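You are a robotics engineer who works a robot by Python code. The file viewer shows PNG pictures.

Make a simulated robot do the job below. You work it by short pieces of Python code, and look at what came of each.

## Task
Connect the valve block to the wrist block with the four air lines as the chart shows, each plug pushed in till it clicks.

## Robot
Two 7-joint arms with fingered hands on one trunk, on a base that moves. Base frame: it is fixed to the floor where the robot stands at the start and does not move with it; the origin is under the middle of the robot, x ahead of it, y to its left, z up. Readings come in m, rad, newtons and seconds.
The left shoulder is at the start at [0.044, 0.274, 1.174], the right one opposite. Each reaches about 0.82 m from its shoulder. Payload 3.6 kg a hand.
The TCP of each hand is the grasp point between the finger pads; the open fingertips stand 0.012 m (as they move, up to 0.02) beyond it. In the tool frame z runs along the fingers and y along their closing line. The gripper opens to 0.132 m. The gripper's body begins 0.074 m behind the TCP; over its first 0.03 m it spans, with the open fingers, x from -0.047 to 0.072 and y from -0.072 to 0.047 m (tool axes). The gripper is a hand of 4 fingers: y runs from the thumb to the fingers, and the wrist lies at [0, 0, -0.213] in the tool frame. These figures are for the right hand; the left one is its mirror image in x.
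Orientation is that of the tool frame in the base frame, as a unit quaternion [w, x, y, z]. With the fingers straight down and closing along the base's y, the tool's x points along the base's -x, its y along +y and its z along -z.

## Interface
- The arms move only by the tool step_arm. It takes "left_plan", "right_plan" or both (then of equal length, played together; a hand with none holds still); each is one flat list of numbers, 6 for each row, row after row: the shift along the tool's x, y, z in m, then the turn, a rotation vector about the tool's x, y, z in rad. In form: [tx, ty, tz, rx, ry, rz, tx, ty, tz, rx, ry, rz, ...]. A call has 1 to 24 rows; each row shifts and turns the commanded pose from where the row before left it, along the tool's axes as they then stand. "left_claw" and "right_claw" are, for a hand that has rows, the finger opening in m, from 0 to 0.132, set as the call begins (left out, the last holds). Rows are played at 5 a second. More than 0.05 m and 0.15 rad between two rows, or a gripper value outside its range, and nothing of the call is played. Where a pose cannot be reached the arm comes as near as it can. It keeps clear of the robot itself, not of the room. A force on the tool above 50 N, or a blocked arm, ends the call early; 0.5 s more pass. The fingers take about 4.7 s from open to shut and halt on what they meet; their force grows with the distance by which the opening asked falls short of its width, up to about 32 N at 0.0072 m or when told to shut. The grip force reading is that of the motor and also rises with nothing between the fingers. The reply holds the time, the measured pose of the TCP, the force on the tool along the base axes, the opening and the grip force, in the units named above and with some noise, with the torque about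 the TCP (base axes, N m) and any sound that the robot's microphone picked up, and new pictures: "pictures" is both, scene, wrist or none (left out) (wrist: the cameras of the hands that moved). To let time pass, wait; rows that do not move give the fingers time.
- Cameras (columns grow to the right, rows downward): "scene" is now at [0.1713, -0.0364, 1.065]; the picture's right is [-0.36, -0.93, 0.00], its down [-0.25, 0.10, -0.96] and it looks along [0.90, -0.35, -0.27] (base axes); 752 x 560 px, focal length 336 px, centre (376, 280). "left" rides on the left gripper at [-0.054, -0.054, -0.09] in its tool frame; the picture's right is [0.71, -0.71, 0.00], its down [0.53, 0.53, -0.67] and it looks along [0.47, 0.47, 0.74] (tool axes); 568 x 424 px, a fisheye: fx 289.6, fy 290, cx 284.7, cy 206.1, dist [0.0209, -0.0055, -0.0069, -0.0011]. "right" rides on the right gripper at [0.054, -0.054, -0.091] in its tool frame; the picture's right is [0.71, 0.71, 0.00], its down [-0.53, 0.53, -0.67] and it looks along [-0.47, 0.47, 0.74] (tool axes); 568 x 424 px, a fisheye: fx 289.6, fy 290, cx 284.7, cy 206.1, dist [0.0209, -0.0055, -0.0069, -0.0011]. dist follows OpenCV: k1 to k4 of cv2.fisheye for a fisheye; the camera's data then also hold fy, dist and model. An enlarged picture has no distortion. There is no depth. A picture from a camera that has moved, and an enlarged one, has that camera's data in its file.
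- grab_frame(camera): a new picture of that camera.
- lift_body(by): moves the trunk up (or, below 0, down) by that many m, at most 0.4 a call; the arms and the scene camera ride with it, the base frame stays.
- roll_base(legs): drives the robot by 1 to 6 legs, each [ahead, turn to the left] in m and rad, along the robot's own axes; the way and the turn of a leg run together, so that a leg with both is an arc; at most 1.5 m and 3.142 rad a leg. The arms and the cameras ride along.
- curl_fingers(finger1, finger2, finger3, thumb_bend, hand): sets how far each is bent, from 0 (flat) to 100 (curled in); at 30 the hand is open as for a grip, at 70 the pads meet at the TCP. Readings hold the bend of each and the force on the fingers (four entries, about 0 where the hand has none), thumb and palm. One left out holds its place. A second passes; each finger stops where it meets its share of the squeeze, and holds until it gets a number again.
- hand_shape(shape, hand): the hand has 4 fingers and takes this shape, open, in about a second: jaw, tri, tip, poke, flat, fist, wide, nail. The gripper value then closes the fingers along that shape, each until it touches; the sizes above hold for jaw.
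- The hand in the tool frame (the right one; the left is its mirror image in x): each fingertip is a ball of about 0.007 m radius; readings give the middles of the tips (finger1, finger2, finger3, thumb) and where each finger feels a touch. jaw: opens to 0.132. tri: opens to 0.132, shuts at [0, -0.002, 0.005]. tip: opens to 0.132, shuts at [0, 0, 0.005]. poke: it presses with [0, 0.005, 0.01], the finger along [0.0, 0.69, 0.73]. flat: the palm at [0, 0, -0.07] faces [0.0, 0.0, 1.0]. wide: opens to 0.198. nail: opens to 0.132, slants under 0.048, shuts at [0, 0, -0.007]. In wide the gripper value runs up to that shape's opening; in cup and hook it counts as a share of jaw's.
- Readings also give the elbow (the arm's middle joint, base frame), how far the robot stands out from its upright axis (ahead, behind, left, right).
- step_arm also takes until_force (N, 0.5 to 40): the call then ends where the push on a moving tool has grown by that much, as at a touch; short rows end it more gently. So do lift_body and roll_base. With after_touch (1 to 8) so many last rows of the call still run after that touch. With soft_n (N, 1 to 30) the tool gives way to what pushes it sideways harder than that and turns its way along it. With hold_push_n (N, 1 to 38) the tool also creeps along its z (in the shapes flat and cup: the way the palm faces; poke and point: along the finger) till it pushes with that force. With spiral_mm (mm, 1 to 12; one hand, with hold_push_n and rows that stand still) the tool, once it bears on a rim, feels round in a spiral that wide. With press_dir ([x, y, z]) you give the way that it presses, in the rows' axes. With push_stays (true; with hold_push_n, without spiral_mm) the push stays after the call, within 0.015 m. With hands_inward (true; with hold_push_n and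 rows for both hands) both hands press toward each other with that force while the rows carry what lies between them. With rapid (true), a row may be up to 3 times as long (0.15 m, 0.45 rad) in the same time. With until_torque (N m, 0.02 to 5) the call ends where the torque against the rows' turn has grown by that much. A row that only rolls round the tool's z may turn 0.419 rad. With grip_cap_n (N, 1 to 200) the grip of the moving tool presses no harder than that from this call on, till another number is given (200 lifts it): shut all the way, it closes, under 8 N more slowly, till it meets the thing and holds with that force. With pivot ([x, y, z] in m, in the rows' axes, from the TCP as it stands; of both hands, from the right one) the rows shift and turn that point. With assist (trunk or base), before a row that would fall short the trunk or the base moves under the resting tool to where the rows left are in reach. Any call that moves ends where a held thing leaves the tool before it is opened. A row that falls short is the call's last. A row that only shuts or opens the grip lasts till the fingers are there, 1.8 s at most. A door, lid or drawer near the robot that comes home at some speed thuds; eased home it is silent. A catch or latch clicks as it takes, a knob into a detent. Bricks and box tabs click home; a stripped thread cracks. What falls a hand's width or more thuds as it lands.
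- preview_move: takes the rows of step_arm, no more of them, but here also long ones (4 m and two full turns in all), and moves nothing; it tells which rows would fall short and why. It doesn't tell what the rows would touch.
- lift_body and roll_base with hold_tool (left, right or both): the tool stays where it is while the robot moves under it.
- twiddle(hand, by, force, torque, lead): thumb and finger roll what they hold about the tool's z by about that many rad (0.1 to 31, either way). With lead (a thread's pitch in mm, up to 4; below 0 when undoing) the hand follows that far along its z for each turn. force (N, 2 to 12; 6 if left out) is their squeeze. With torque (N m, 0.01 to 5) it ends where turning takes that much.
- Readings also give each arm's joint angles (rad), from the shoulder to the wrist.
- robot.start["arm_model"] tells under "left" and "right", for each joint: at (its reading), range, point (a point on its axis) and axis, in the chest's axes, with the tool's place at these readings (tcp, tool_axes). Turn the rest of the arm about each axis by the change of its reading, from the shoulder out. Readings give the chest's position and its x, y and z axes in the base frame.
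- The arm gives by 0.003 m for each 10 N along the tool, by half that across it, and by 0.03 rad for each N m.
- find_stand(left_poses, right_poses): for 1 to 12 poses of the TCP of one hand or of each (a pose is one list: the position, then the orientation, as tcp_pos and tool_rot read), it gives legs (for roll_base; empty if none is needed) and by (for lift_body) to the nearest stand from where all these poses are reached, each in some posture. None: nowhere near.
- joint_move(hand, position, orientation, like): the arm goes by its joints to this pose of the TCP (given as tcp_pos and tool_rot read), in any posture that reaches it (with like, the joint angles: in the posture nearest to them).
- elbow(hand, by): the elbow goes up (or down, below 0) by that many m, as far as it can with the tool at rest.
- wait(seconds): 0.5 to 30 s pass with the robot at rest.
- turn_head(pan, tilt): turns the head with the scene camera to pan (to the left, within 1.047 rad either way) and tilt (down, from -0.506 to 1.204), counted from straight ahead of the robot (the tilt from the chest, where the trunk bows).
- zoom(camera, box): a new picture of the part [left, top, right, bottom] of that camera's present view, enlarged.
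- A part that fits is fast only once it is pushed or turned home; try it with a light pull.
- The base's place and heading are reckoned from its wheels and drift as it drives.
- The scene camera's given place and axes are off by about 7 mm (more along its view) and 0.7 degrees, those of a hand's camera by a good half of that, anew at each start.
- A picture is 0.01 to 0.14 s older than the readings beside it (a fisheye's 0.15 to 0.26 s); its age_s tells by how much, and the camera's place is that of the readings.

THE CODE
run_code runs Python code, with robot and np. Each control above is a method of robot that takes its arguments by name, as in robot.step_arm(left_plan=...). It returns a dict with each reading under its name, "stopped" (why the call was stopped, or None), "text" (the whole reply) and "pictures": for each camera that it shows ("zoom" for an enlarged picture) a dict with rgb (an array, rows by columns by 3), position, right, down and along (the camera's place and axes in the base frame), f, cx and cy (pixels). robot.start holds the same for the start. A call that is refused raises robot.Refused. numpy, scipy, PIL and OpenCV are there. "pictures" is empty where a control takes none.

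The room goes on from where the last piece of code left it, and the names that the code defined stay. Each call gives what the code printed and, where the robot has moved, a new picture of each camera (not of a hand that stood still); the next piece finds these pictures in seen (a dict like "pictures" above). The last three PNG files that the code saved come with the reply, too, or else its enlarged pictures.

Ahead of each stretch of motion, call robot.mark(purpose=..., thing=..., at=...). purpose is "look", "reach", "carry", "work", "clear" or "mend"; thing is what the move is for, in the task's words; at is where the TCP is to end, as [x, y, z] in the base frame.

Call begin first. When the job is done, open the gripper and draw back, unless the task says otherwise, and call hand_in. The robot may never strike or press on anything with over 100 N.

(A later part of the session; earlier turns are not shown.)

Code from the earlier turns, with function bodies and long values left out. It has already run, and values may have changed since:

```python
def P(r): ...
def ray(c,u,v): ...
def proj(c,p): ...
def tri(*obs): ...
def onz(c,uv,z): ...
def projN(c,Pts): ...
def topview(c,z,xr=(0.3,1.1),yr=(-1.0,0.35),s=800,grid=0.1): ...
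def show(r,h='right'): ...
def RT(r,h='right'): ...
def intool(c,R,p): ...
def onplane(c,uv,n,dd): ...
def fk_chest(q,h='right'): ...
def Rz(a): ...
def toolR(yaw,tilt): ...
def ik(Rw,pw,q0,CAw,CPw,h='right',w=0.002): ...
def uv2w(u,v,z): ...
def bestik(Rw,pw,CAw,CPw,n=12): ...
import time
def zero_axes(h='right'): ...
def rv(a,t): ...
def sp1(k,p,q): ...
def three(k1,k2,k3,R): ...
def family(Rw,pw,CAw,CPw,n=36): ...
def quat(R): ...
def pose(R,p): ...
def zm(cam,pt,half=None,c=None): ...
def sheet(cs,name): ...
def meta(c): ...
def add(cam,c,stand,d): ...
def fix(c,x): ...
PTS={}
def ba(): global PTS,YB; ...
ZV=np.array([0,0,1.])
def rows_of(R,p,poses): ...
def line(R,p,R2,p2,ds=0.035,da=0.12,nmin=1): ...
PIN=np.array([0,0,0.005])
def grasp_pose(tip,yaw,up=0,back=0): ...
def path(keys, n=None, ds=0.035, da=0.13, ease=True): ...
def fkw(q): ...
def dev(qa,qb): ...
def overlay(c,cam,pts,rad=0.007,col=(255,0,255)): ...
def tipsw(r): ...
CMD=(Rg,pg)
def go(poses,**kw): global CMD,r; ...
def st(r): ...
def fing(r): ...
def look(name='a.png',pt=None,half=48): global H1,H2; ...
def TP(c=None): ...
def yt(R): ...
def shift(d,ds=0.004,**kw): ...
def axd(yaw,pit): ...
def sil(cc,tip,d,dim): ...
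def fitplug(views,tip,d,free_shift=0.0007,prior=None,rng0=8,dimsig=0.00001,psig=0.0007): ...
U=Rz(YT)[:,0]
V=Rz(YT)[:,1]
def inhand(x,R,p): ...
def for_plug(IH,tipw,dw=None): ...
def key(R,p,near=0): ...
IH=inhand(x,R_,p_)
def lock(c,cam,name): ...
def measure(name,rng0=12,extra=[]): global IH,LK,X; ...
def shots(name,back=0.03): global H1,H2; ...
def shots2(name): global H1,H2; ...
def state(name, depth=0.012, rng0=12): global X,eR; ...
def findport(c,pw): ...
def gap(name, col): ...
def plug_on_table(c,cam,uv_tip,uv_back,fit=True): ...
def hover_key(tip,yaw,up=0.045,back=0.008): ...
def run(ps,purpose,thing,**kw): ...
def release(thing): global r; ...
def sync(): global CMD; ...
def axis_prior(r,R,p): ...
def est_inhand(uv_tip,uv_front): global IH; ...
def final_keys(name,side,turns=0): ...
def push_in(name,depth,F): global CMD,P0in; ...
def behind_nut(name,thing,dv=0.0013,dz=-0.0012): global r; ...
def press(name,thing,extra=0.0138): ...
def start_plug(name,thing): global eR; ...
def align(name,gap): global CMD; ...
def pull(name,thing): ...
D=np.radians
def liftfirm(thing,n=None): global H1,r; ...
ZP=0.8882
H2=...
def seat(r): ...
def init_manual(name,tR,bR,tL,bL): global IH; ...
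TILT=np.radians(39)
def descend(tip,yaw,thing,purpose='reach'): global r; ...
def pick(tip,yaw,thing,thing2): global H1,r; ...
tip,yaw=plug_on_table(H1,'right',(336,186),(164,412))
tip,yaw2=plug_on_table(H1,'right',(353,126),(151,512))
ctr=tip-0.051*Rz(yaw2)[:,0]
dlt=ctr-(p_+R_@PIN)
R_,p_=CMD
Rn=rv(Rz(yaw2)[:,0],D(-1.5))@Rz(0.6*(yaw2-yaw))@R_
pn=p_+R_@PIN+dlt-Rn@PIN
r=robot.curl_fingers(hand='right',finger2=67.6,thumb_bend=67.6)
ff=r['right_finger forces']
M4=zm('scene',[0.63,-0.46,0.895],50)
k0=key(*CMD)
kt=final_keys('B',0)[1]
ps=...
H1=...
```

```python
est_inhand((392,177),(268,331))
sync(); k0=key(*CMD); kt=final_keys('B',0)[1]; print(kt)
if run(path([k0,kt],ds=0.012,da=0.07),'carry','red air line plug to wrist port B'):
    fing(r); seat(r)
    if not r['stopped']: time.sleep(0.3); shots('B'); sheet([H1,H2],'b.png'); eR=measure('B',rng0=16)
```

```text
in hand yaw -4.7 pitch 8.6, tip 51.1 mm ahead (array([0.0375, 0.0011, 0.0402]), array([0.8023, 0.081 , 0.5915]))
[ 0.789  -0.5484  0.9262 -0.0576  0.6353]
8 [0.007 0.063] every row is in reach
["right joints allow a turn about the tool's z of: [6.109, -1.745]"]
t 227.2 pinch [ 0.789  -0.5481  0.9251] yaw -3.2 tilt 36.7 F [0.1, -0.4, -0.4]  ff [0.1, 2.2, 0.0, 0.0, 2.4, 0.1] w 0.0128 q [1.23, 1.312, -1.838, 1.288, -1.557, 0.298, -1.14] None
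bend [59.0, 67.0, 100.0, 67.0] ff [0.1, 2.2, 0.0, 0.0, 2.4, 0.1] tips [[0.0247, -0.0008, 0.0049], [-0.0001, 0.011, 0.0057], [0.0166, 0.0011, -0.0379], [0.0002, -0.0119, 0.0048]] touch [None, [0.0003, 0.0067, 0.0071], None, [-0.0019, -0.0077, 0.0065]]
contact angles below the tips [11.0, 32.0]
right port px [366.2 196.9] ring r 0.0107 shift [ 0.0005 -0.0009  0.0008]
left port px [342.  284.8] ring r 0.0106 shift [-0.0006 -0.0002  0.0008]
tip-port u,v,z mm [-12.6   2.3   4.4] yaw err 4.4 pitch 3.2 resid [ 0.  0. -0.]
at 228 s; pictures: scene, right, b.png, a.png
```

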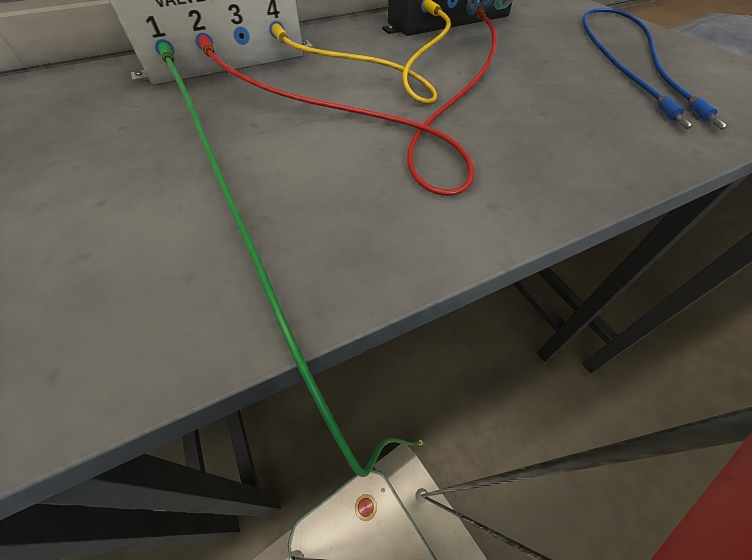

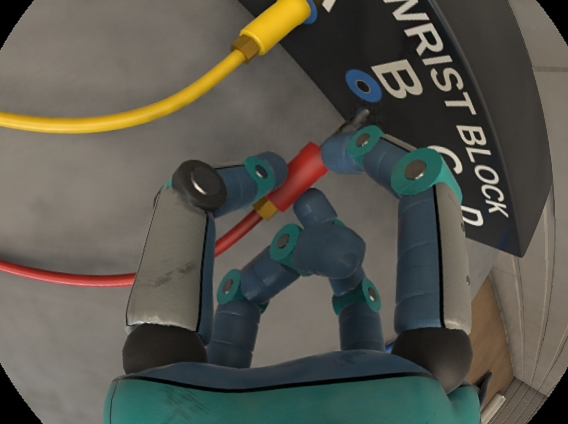

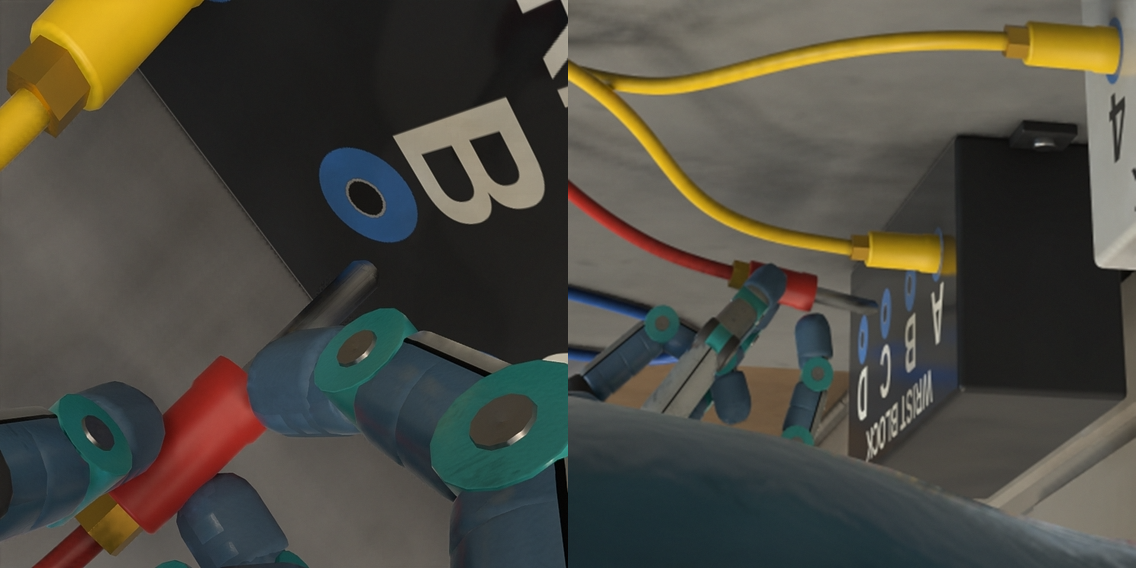

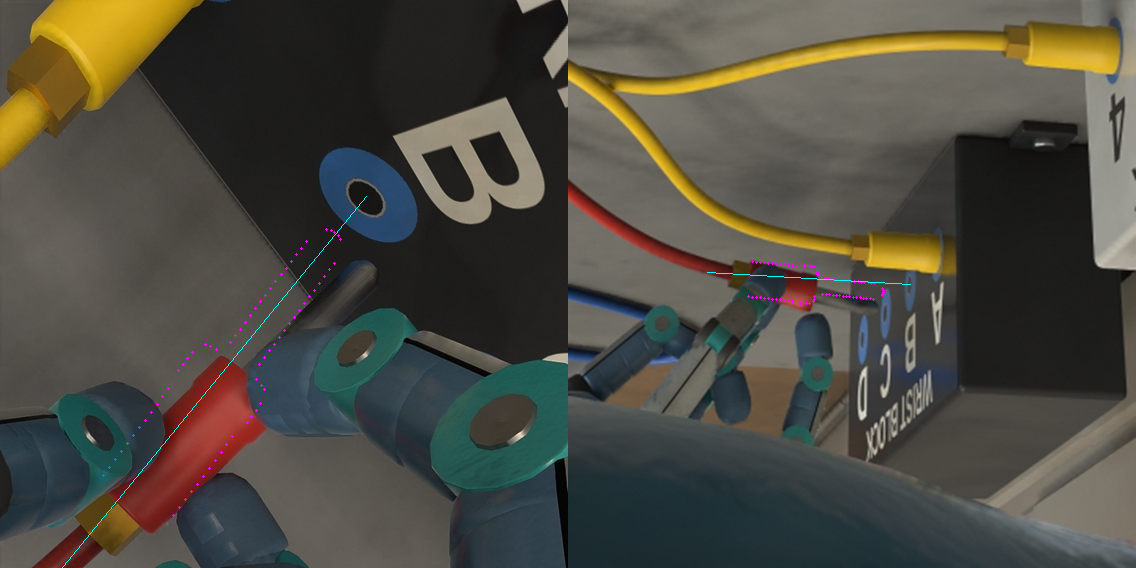

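```python
init_manual('B',(373,264),(97,543),(878-568,306),(730-568,271))
r=robot.curl_fingers(hand='right',finger1=62.3); fing(r); seat(r)
time.sleep(0.3); shots('B'); sheet([H1,H2],'a.png')
```

```text
right port px [366.2 196.9] ring r 0.0107 shift [ 0.0005 -0.0009  0.0008]
left port px [342.  284.8] ring r 0.0106 shift [-0.0006 -0.0002  0.0008]
manual: tip [-12.8  -5.2   8.5] yaw err -1.9 pitch 8.8 len 0.0683 [0.0004, 0.0004] [0.0004, 0.0004]
bend [62.0, 67.0, 100.0, 67.0] ff [0.1, 0.1, 0.1, 0.0, 0.0, 0.0] tips [[0.0202, -0.0003, 0.0059], [-0.0002, 0.0122, 0.0047], [0.0166, 0.0011, -0.0379], [0.0002, -0.0119, 0.0048]] touch None
contact angles below the tips []
at 229 s; pictures: scene, right, a.png
```

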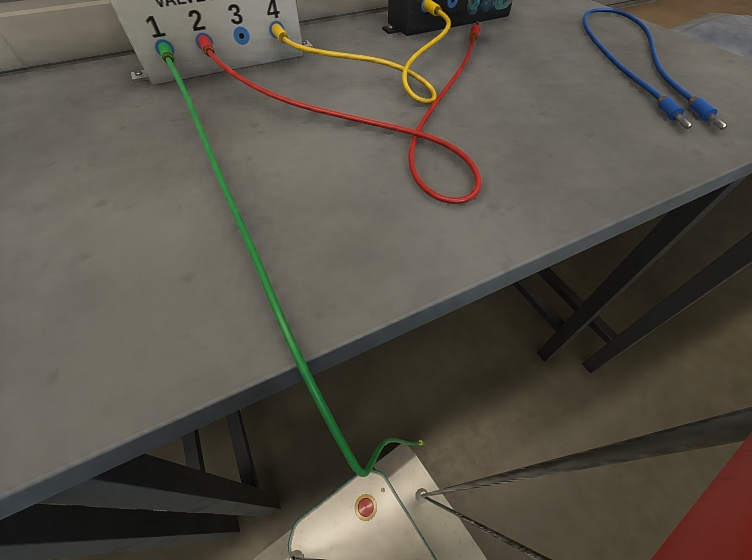

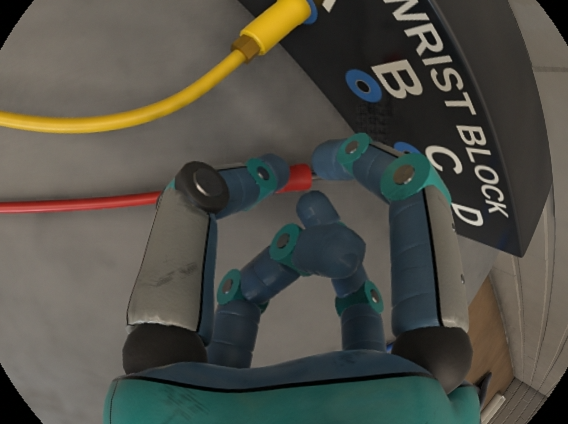

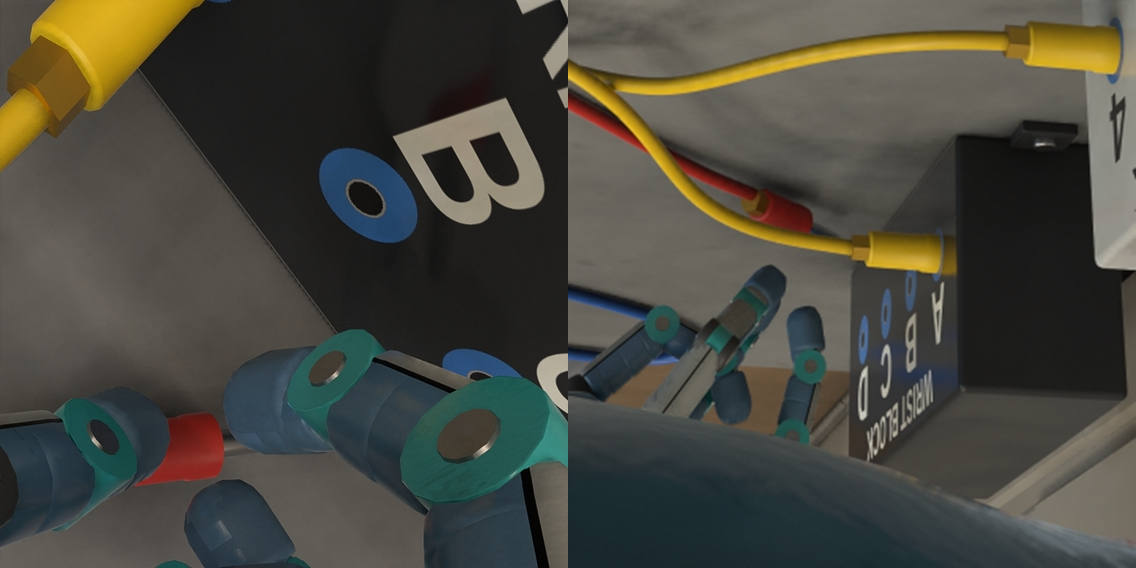

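```python
M4=P(robot.zoom(camera='scene',box=[410,0,536,94])); H1=P(robot.zoom(camera='right',box=[230,110,390,250])); sheet([M4,H1],'a.png')
R1_=robot.grab_frame(camera='right')['pictures']['right']; S1=robot.grab_frame(camera='scene')['pictures']['scene']
sheet([topview(fix(M4,'scene'),ZP,xr=(0.68,0.88),yr=(-0.66,-0.44),s=2500,grid=0.02),topview(fix(R1_,'right'),ZP,xr=(0.68,0.88),yr=(-0.66,-0.44),s=2500,grid=0.02)],'b.png')
```

```text
at 229 s; pictures: a.png, b.png
```

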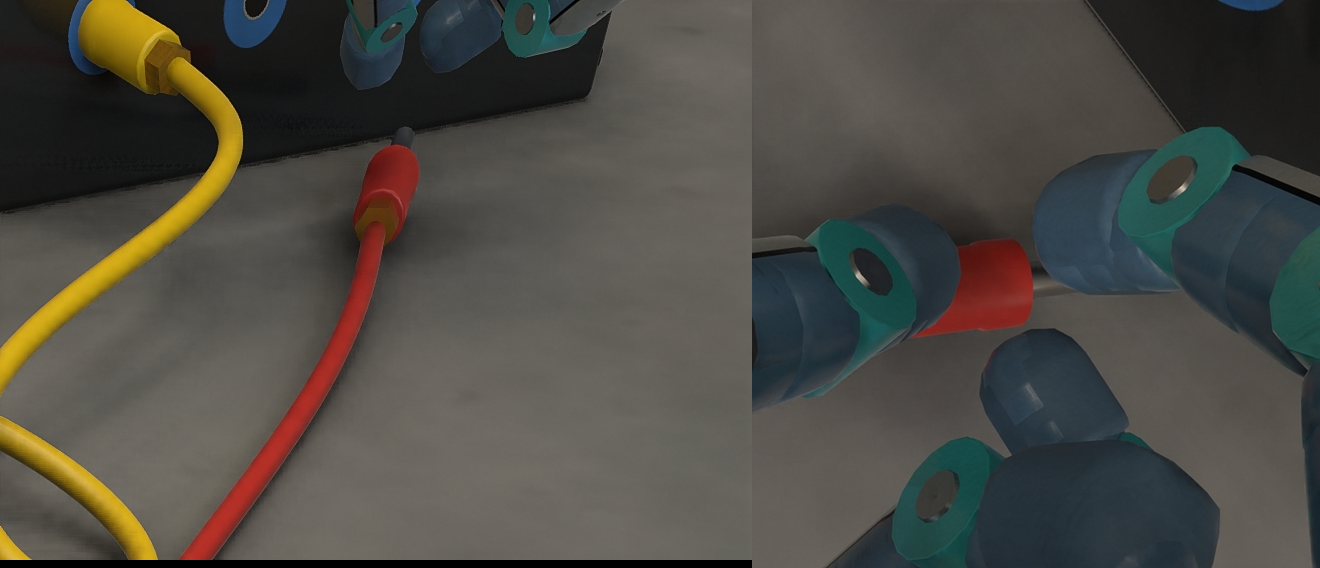

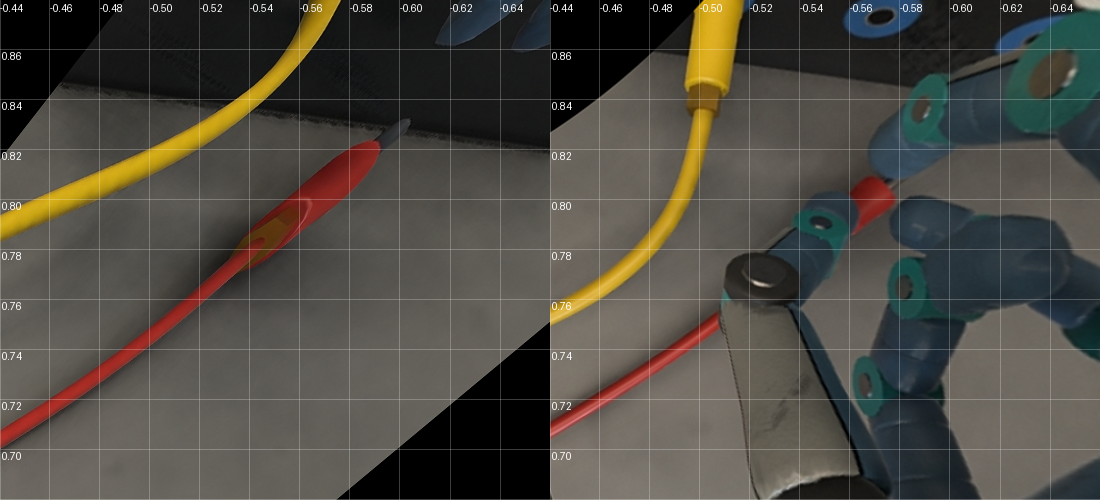

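```python
g0=np.array([0.790,-0.5545,0.891]); g1=g0-0.008*U-0.032*V
robot.mark(purpose='mend',thing='fallen red plug',at=g1.tolist())
r=robot.curl_fingers(hand='right',finger1=58.5,finger2=62,thumb_bend=62); sync(); k0=key(*CMD)
ps=path([k0,[*(g0-0.003*V+0.017*ZV),D(-22),TILT],[*(g0-0.003*V),D(-24),TILT]],ds=0.007,da=0.1,ease=False)+path([[*(g0-0.003*V),D(-24),TILT],[*(g0+0.55*(g1-g0)),D(-32),TILT],[*g1,D(-52),TILT]],ds=0.006,da=0.09,ease=False)
run(ps,'mend','fallen red plug',until_force=6); fing(r)
time.sleep(0.3); H1=P(robot.zoom(camera='right',box=[210,65,390,245])); M4=P(robot.zoom(camera='scene',box=[410,0,536,94])); sheet([H1,M4],'a.png')
```

```text
14 [0.006 0.087] every row is in reach
["right joints allow a turn about the tool's z of: [3.491, -3.491]"]
t 233.0 pinch [ 0.777  -0.585   0.8908] yaw -52.2 tilt 39.0 F [0.2, 0.1, -0.6]  ff [0.1, 0.0, 0.0, 0.0, 0.1, 0.0] w 0.0183 q [1.134, 1.117, -1.696, 1.194, -2.243, 0.853, 0.157] None
bend [58.0, 62.0, 100.0, 62.0] ff [0.1, 0.0, 0.0, 0.0, 0.1, 0.0] tips [[0.0267, -0.0001, 0.0049], [-0.0008, 0.0203, 0.0047], [0.0166, 0.0011, -0.0379], [-0.0002, -0.0195, 0.0049]] touch None
at 233 s; pictures: scene, right, a.png
```

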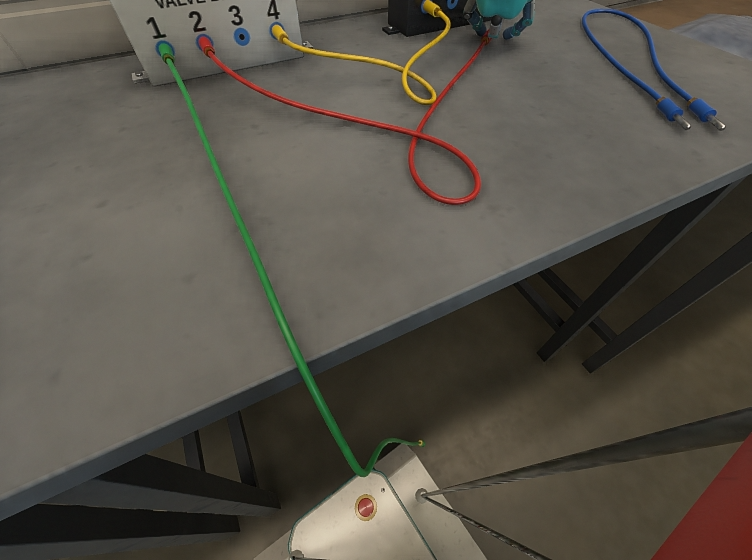

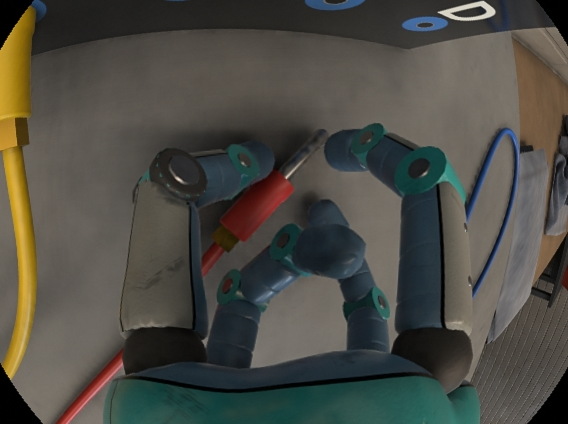

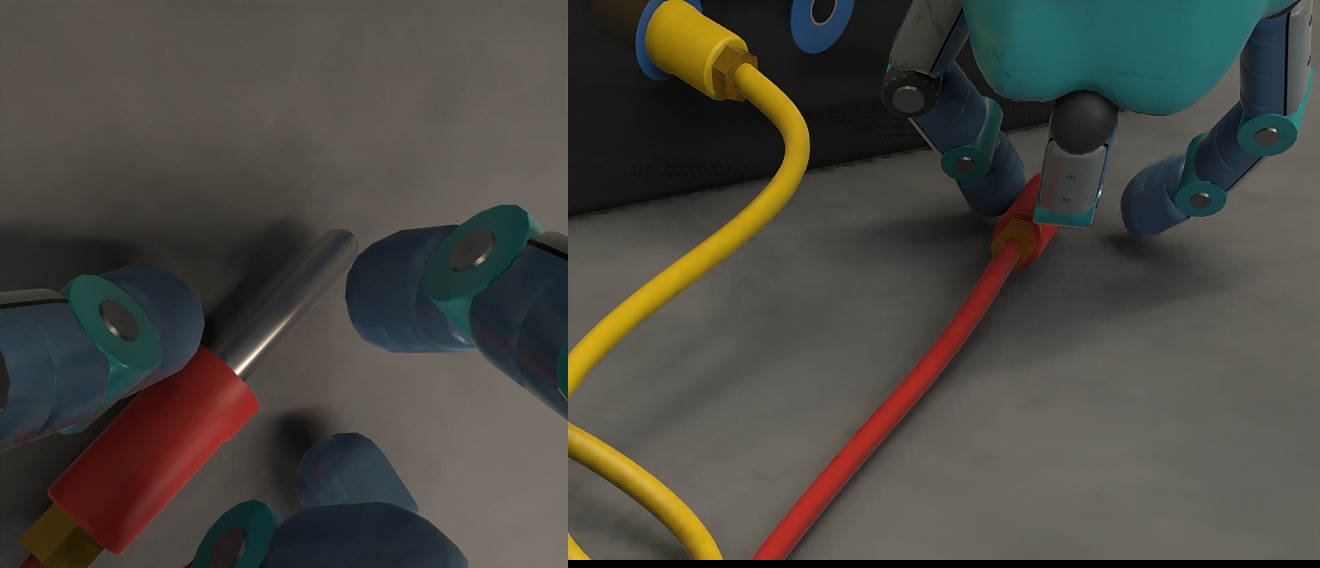

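```python
H1=P(robot.zoom(camera='right',box=[220,55,400,235])); cr=robot.grab_frame(camera='right')['pictures']['right']; cs=robot.grab_frame(camera='scene')['pictures']['scene']
sheet([H1,cr,cs],'a.png'); st(r); fing(r)
```

```text
t 233.0 pinch [ 0.777  -0.585   0.8908] yaw -52.2 tilt 39.0 F [0.2, 0.1, -0.6]  ff [0.1, 0.0, 0.0, 0.0, 0.1, 0.0] w 0.0183 q [1.134, 1.117, -1.696, 1.194, -2.243, 0.853, 0.157] None
bend [58.0, 62.0, 100.0, 62.0] ff [0.1, 0.0, 0.0, 0.0, 0.1, 0.0] tips [[0.0267, -0.0001, 0.0049], [-0.0008, 0.0203, 0.0047], [0.0166, 0.0011, -0.0379], [-0.0002, -0.0195, 0.0049]] touch None
at 233 s; pictures: a.png
```

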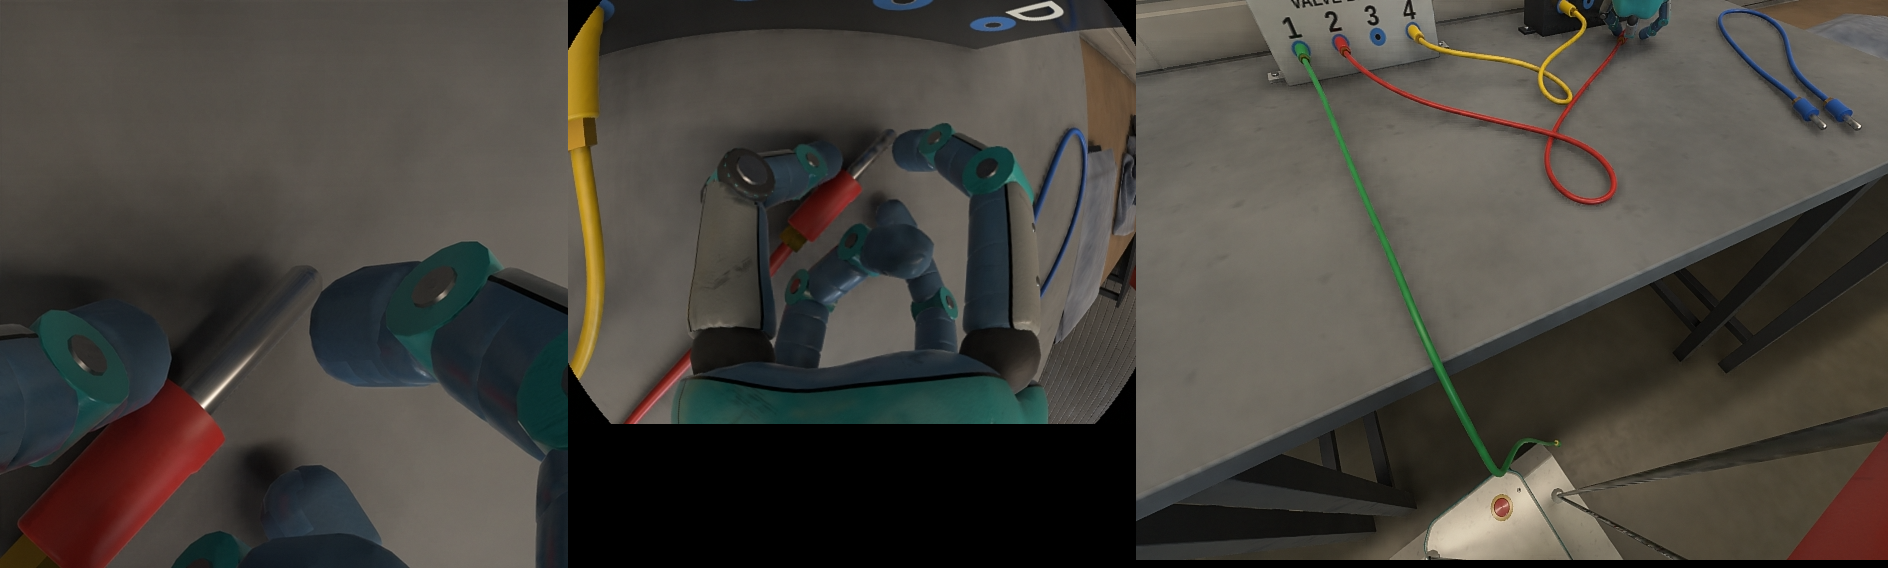

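```python
H1=P(robot.zoom(camera='right',box=[190,90,370,270])); sheet([H1],'a.png')
cc=fix(H1,'right')
tipw,yw=plug_on_table(cr,'right',(893-568,132),(786-568,247))
x,ims=fitplug([cc],tipw,Rz(yw)[:,0],prior=tipw-0.04*Rz(yw)[:,0],psig=0.001); sheet(ims,'a.png'); print(x[:3],np.degrees(x[3:5]))
R,p=TP(); print(p+R@PIN, PIN)
G=grasp_pose(tipw,yw); print(G[1]+G[0]@PIN)
```

```text
tip [ 0.7969 -0.6088  0.8882] yaw -61.6 len 0.0681
[ 0.7972 -0.6091  0.8884] [-61.3468   0.5405]
[ 0.7767 -0.5865  0.8913] [0.    0.    0.005]
[ 0.7731 -0.5648  0.8882]
at 233 s; pictures: a.png
```

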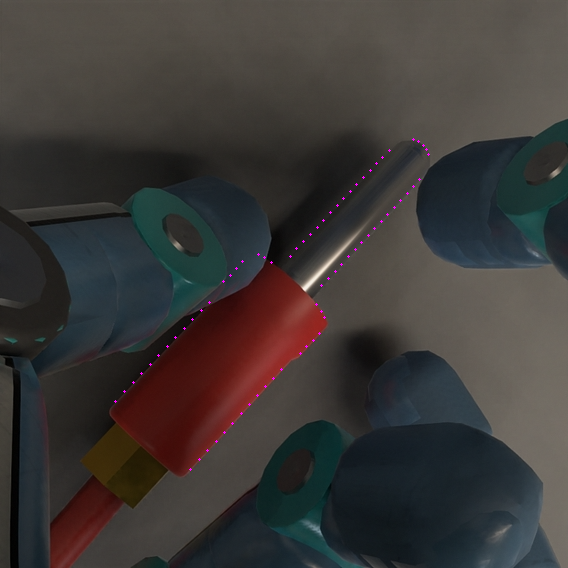

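```python
tipw=x[:3].copy(); tipw[2]=ZP; yw=x[3]; dd=Rz(yw)[:,0]
sync(); off=CMD[1]-TP()[1]; off[2]=0
Rg=rv(dd,D(-2))@toolR(yw,D(39)); pg=tipw+off-0.049*dd-Rg@PIN
ps=line(*CMD,Rg,pg+0.0045*ZV,ds=0.006,da=0.05)+line(Rg,pg+0.0045*ZV,Rg,pg+0.0012*ZV,ds=0.002)
run(ps,'reach','red line plug',until_force=5); time.sleep(0.3)
R,p=TP(); print('z',p+R@PIN); fing(r)
H1=P(robot.zoom(camera='right',box=[220,55,400,235])); cr=robot.grab_frame(camera='right')['pictures']['right']; sheet([H1,cr],'a.png')
```

```text
6 [0.005 0.041] every row is in reach
["right joints allow a turn about the tool's z of: [2.967, -3.316]"]
t 234.8 pinch [ 0.7737 -0.5653  0.8897] yaw -61.6 tilt 39.1 F [0.4, 0.5, 0.6]  ff [0.0, 0.0, 0.0, 0.1, 0.2, 0.1] w 0.0183 q [1.159, 1.028, -1.684, 1.152, -2.203, 1.035, 0.257] None
z [ 0.7747 -0.566   0.891 ]
bend [58.0, 62.0, 100.0, 62.0] ff [0.0, 0.0, 0.0, 0.1, 0.2, 0.1] tips [[0.0267, -0.0001, 0.0049], [-0.0008, 0.0203, 0.0047], [0.0166, 0.0011, -0.0379], [-0.0002, -0.0195, 0.0049]] touch [None, None, None, [-0.0039, -0.0219, 0.0131]]
at 235 s; pictures: scene, right, a.png
```

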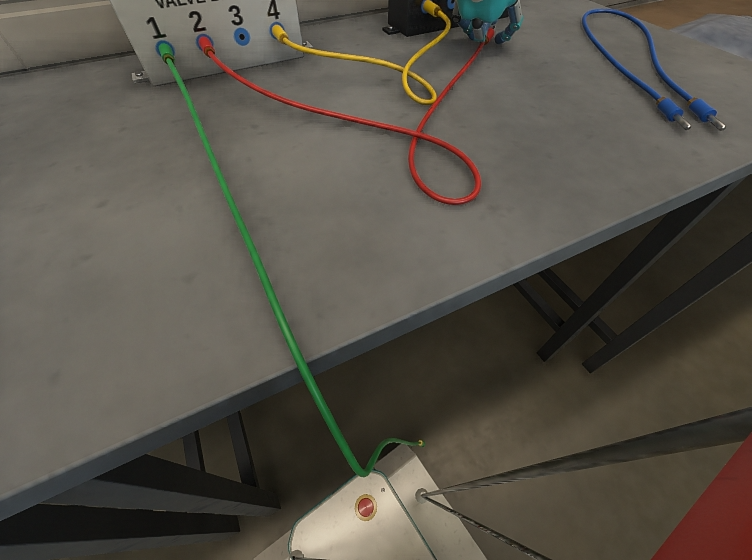

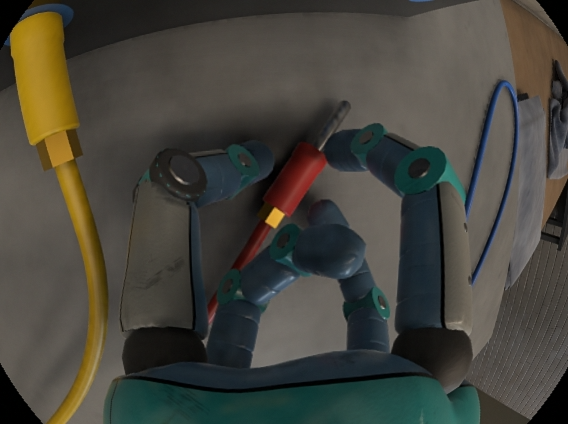

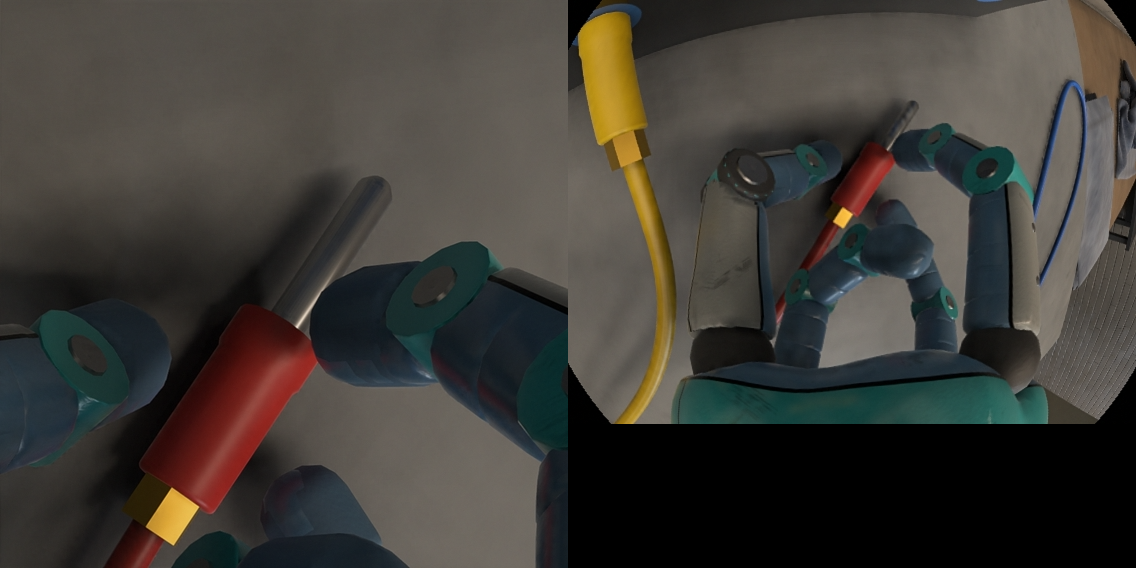

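```python
shift([0,0,-0.0006]); st(r)
r=robot.curl_fingers(hand='right',finger2=67.4,thumb_bend=67.4); st(r); fing(r); seat(r); ff=r['right_finger forces']
if min(ff[1],ff[4])<4:
    r=robot.curl_fingers(hand='right',finger2=69.2,thumb_bend=69.2); st(r); fing(r); seat(r)
time.sleep(0.3); H1=P(robot.zoom(camera='right',box=[220,55,400,235])); sheet([H1],'a.png')
```

```text
["right joints allow a turn about the tool's z of: [2.967, -3.316]"]
t 235.3 pinch [ 0.7741 -0.5645  0.8896] yaw -61.6 tilt 39.1 F [-0.7, -0.4, 1.3]  ff [0.0, 0.0, 0.0, 0.0, 0.7, 0.1] w 0.0178 q [1.159, 1.025, -1.684, 1.145, -2.203, 1.033, 0.253] None
t 236.6 pinch [ 0.774  -0.5631  0.8899] yaw -61.6 tilt 39.2 F [-1.1, 0.6, 3.0] [0.15, 0.24, 2.17] ff [0.1, 5.7, 0.0, 0.0, 9.1, 0.1] w 0.0134 q [1.159, 1.026, -1.684, 1.148, -2.203, 1.035, 0.255] None
bend [58.0, 67.0, 100.0, 69.0] ff [0.1, 5.7, 0.0, 0.0, 9.1, 0.1] tips [[0.0267, -0.0001, 0.0049], [0.0003, 0.0116, 0.0054], [0.0166, 0.0011, -0.0379], [-0.0004, -0.0109, 0.0065]] touch [None, [0.0, 0.008, 0.0073], None, [-0.0016, -0.008, 0.0102]]
contact angles below the tips [26.0, 46.0]
at 237 s; pictures: scene, right, a.png
```

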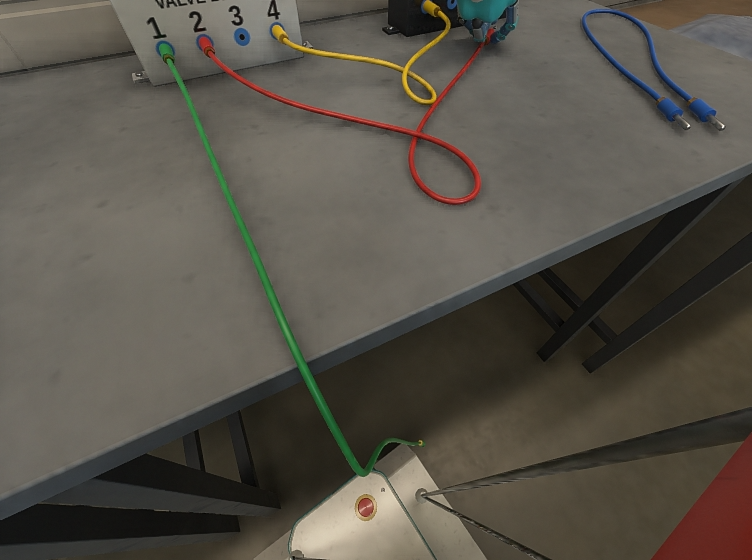

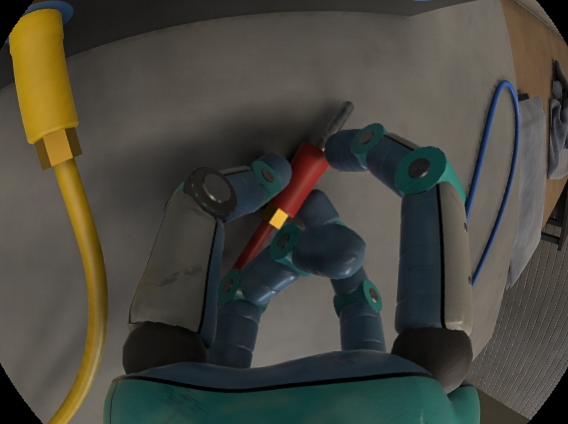

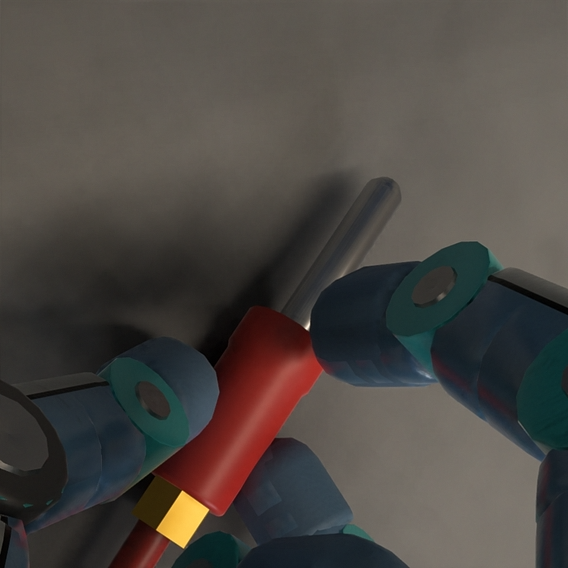

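```python
robot.mark(purpose='carry',thing='red line plug to port B',at=(CMD[1]+0.007*ZV).tolist())
shift([0,0,0.0075],ds=0.0025); st(r); fing(r); seat(r)
time.sleep(0.3); H1=P(robot.zoom(camera='right',box=[220,55,400,235])); sheet([H1],'a.png')
```

```text
["right joints allow a turn about the tool's z of: [2.967, -3.316]"]
t 237.7 pinch [ 0.7733 -0.5648  0.8961] yaw -61.5 tilt 39.0 F [0.4, -0.1, -1.5]  ff [0.0, 1.5, 0.1, 0.1, 1.3, 0.0] w 0.013 q [1.168, 1.04, -1.682, 1.166, -2.199, 1.044, 0.251] None
bend [58.0, 64.0, 100.0, 70.0] ff [0.0, 1.5, 0.1, 0.1, 1.3, 0.0] tips [[0.0267, -0.0001, 0.0049], [0.0006, 0.0159, 0.0067], [0.0166, 0.0011, -0.0379], [0.0005, -0.0093, 0.0055]] touch [None, [-0.001, 0.0095, 0.0072], None, [0.0002, -0.0046, 0.0065]]
contact angles below the tips [14.0, 10.0]
at 238 s; pictures: scene, right, a.png
```

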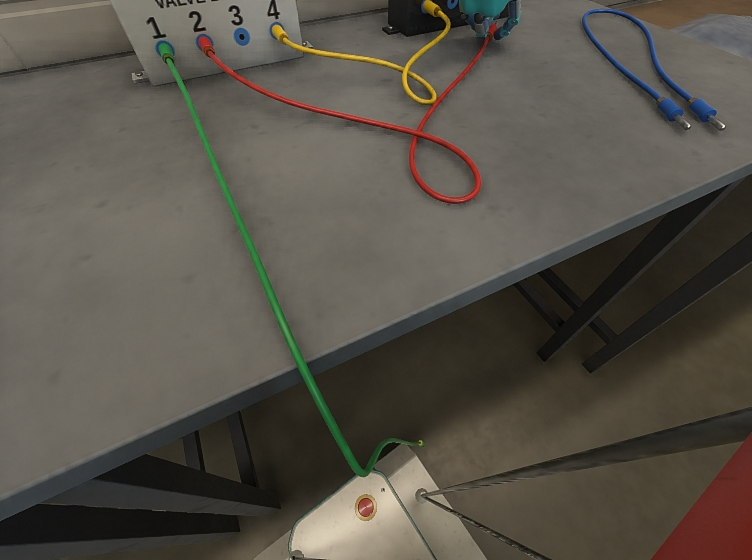

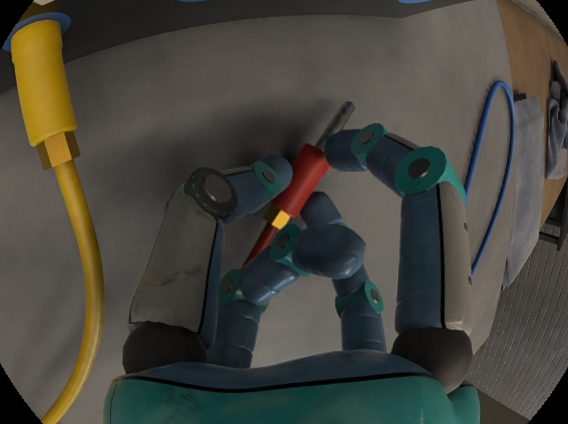

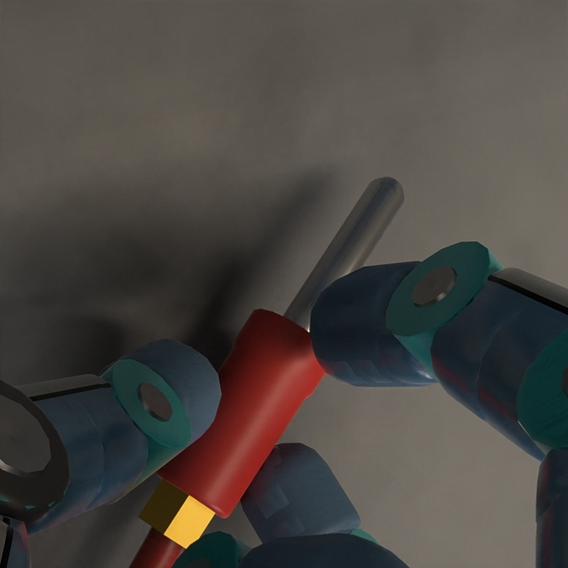

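```python
r=robot.curl_fingers(hand='right',finger2=69.0,thumb_bend=69.0); st(r); fing(r); seat(r)
time.sleep(0.3); H1=P(robot.zoom(camera='right',box=[220,55,400,235])); sheet([H1],'a.png')
```

```text
t 239.0 pinch [ 0.7733 -0.5651  0.8964] yaw -61.5 tilt 39.0 F [0.3, -0.4, -0.9] [-0.19, -0.39, -0.28] ff [0.1, 3.8, 0.1, 0.0, 4.0, 0.0] w 0.015 q [1.168, 1.04, -1.682, 1.166, -2.197, 1.044, 0.25] None
bend [58.0, 68.0, 100.0, 68.0] ff [0.1, 3.8, 0.1, 0.0, 4.0, 0.0] tips [[0.0267, -0.0001, 0.0049], [-0.0003, 0.0089, 0.0056], [0.0166, 0.0011, -0.0379], [0.0004, -0.0146, 0.0079]] touch [None, [0.0004, 0.0047, 0.0075], None, [0.0004, -0.0092, 0.0078]]
contact angles below the tips [15.0, -3.0]
at 239 s; pictures: scene, a.png
```

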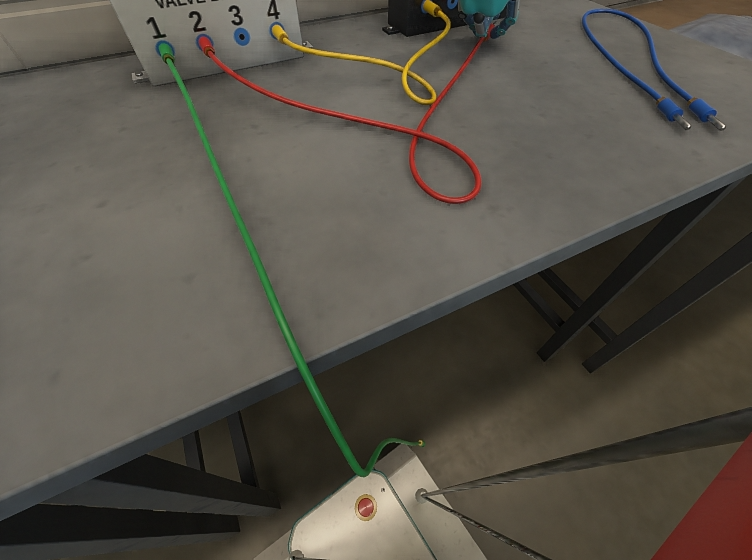

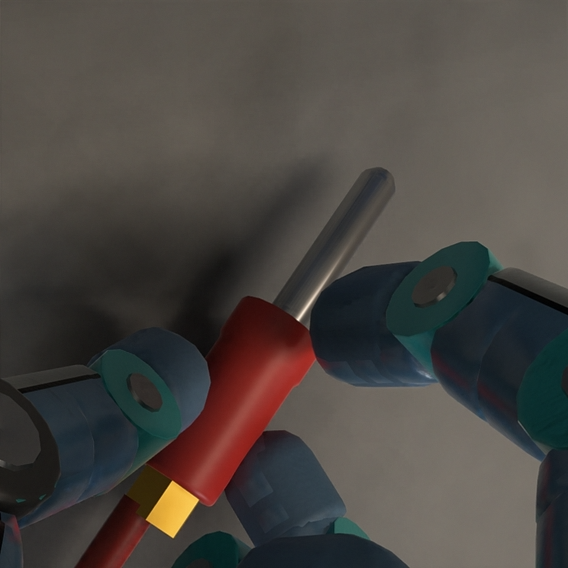

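```python
ims=est_inhand((383,174),(281,320)); sheet(ims,'a.png')
sync(); k0=key(*CMD); fk=final_keys('B',-1); print(k0,fk)
ps=path([k0,fk[0]+[0.004,-0.0,-0.018,0,0],fk[1]],ds=0.012,da=0.09)
for R_,p_ in ps:
    t_=p_+R_@IH[0]-PTS['B']; kn=p_+R_@PIN+Rz(D(yt(R_)[0]))@np.array([-0.028,0.043,0.035])-PTS['A']
    print(np.round([t_@U,t_@V,t_[2]],3),np.round([kn@U,kn@V,kn[2]],3),np.round(yt(R_),0))
```

```text
in hand yaw 0.2 pitch 7.3, tip 46.9 mm ahead (array([ 0.0378, -0.0022,  0.0379]), array([ 0.7918, -0.0031,  0.6107]))
[ 0.7744 -0.5657  0.8968 -1.074   0.6822] [array([ 0.7667, -0.5564,  0.9451, -0.1418,  0.657 ]), array([ 0.7901, -0.5476,  0.9231, -0.1418,  0.657 ])]
[-0.044 -0.059 -0.025] [-0.06  -0.022  0.012] [-60.  39.   0.]
[-0.042 -0.057 -0.022] [-0.063 -0.022  0.014] [-57.  39.   0.]
[-0.04  -0.054 -0.019] [-0.068 -0.021  0.018] [-52.  39.   0.]
[-0.037 -0.051 -0.016] [-0.072 -0.02   0.021] [-47.  39.   0.]
[-0.036 -0.047 -0.013] [-0.077 -0.02   0.024] [-42.  39.   0.]
[-0.034 -0.043 -0.01 ] [-0.082 -0.019  0.027] [-37.  38.   0.]
[-0.033 -0.039 -0.007] [-0.087 -0.02   0.03 ] [-32.  38.   0.]
[-0.032 -0.035 -0.005] [-0.091 -0.02   0.033] [-28.  38.   0.]
[-0.031 -0.03  -0.002] [-0.096 -0.02   0.035] [-23.  38.   0.]
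[-0.03  -0.025 -0.   ] [-0.1   -0.021  0.038] [-18.  38.   0.]
[-0.03  -0.019  0.002] [-0.105 -0.022  0.04 ] [-13.  38.   0.]
[-0.031 -0.011  0.003] [-0.109 -0.02   0.041] [-8. 38.  0.]
[-0.023 -0.004  0.001] [-0.101 -0.013  0.039] [-8. 38.  0.]
[-0.016 -0.001 -0.   ] [-0.094 -0.01   0.038] [-8. 38.  0.]
[-0.013  0.001 -0.001] [-0.091 -0.008  0.037] [-8. 38.  0.]
at 239 s; pictures: a.png
```

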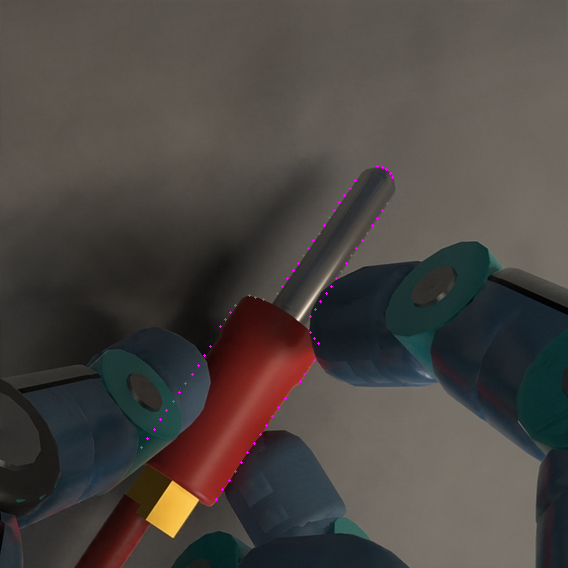

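```python
thing='red line plug to port B'
run(ps,'carry',thing); fing(r); seat(r); time.sleep(0.3); shots('B'); eR=measure('B')
```

```text
15 [0.011 0.085] every row is in reach
["right joints allow a turn about the tool's z of: [4.014, -3.491]"]
t 242.4 pinch [ 0.7908 -0.5455  0.9218] yaw -8.0 tilt 37.4 F [0.3, 0.4, -0.5]  ff [0.0, 6.2, 0.1, 0.1, 6.1, 0.0] w 0.014 q [1.29, 1.29, -1.939, 1.321, -1.841, 0.284, -0.738] None
bend [58.0, 67.0, 100.0, 68.0] ff [0.0, 6.2, 0.1, 0.1, 6.1, 0.0] tips [[0.0267, -0.0001, 0.0049], [0.0, 0.0093, 0.0057], [0.0166, 0.0011, -0.0379], [0.0001, -0.0115, 0.0059]] touch [None, [-0.0005, 0.0051, 0.0065], None, [0.0003, -0.0085, 0.0073]]
contact angles below the tips [12.0, 18.0]
right port px [364.2 183.6] ring r 0.0105 shift [-0.     -0.0011  0.0006]
left port px [342.2 285.1] ring r 0.0106 shift [-0.0007 -0.0002  0.0007]
tip-port u,v,z mm [-12.6  -0.8   2.4] yaw err -0.9 pitch 4.0 resid [-0.1 -0.   0.1]
at 243 s; pictures: scene, right, a.png
```

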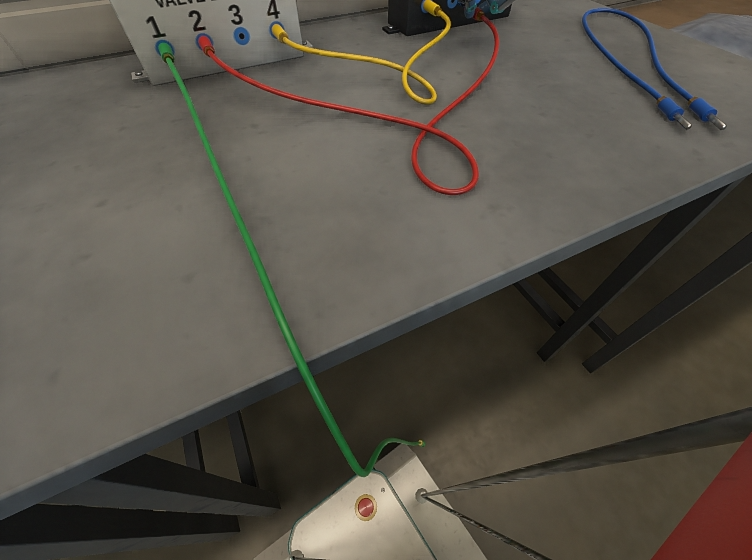

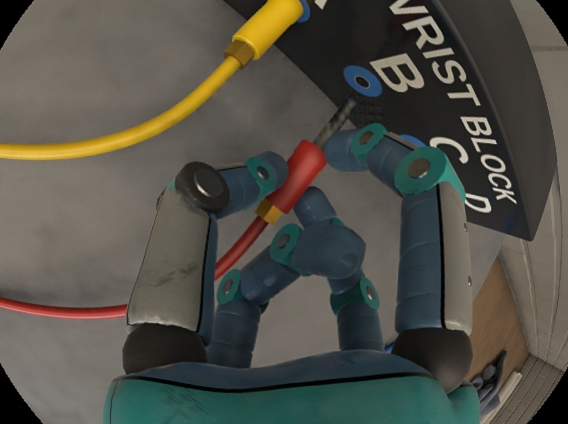

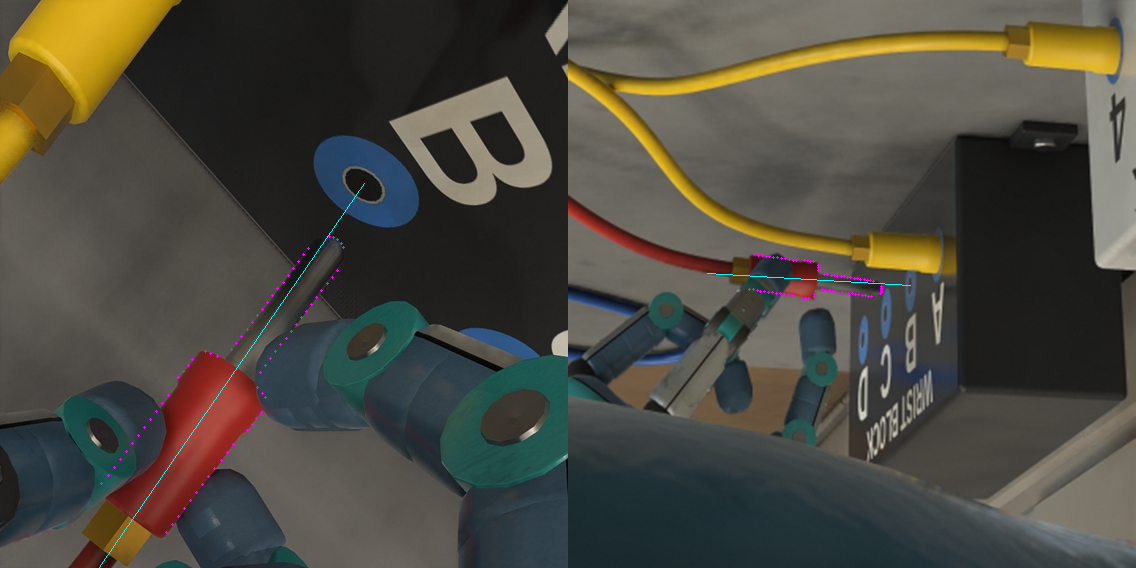

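```python
align('B',0.004); shots('B'); eR=measure('B'); fing(r)
```

```text
["right joints allow a turn about the tool's z of: [4.887, -1.92]"]
t 244.1 pinch [ 0.7982 -0.5463  0.9229] yaw -7.2 tilt 33.4 F [-0.3, 0.4, 0.1]  ff [0.0, 6.1, 0.0, 0.0, 6.1, 0.0] w 0.014 q [1.293, 1.243, -1.909, 1.215, -1.499, 0.368, -1.091] None
right port px [352.  225.4] ring r 0.0107 shift [ 0.0006 -0.0018  0.0013]
left port px [341.9 284.8] ring r 0.0106 shift [-0.0007 -0.0003  0.0008]
tip-port u,v,z mm [-3.8  0.2  0.2] yaw err -0.2 pitch 0.8 resid [ 0.  -0.   0.1]
bend [58.0, 67.0, 100.0, 68.0] ff [0.0, 6.1, 0.0, 0.0, 6.1, 0.0] tips [[0.0267, -0.0001, 0.0049], [0.0, 0.0093, 0.0057], [0.0166, 0.0011, -0.0379], [0.0001, -0.0115, 0.0059]] touch [None, [0.0003, 0.0055, 0.0067], None, [0.0002, -0.008, 0.0065]]
at 244 s; pictures: scene, right, a.png
```

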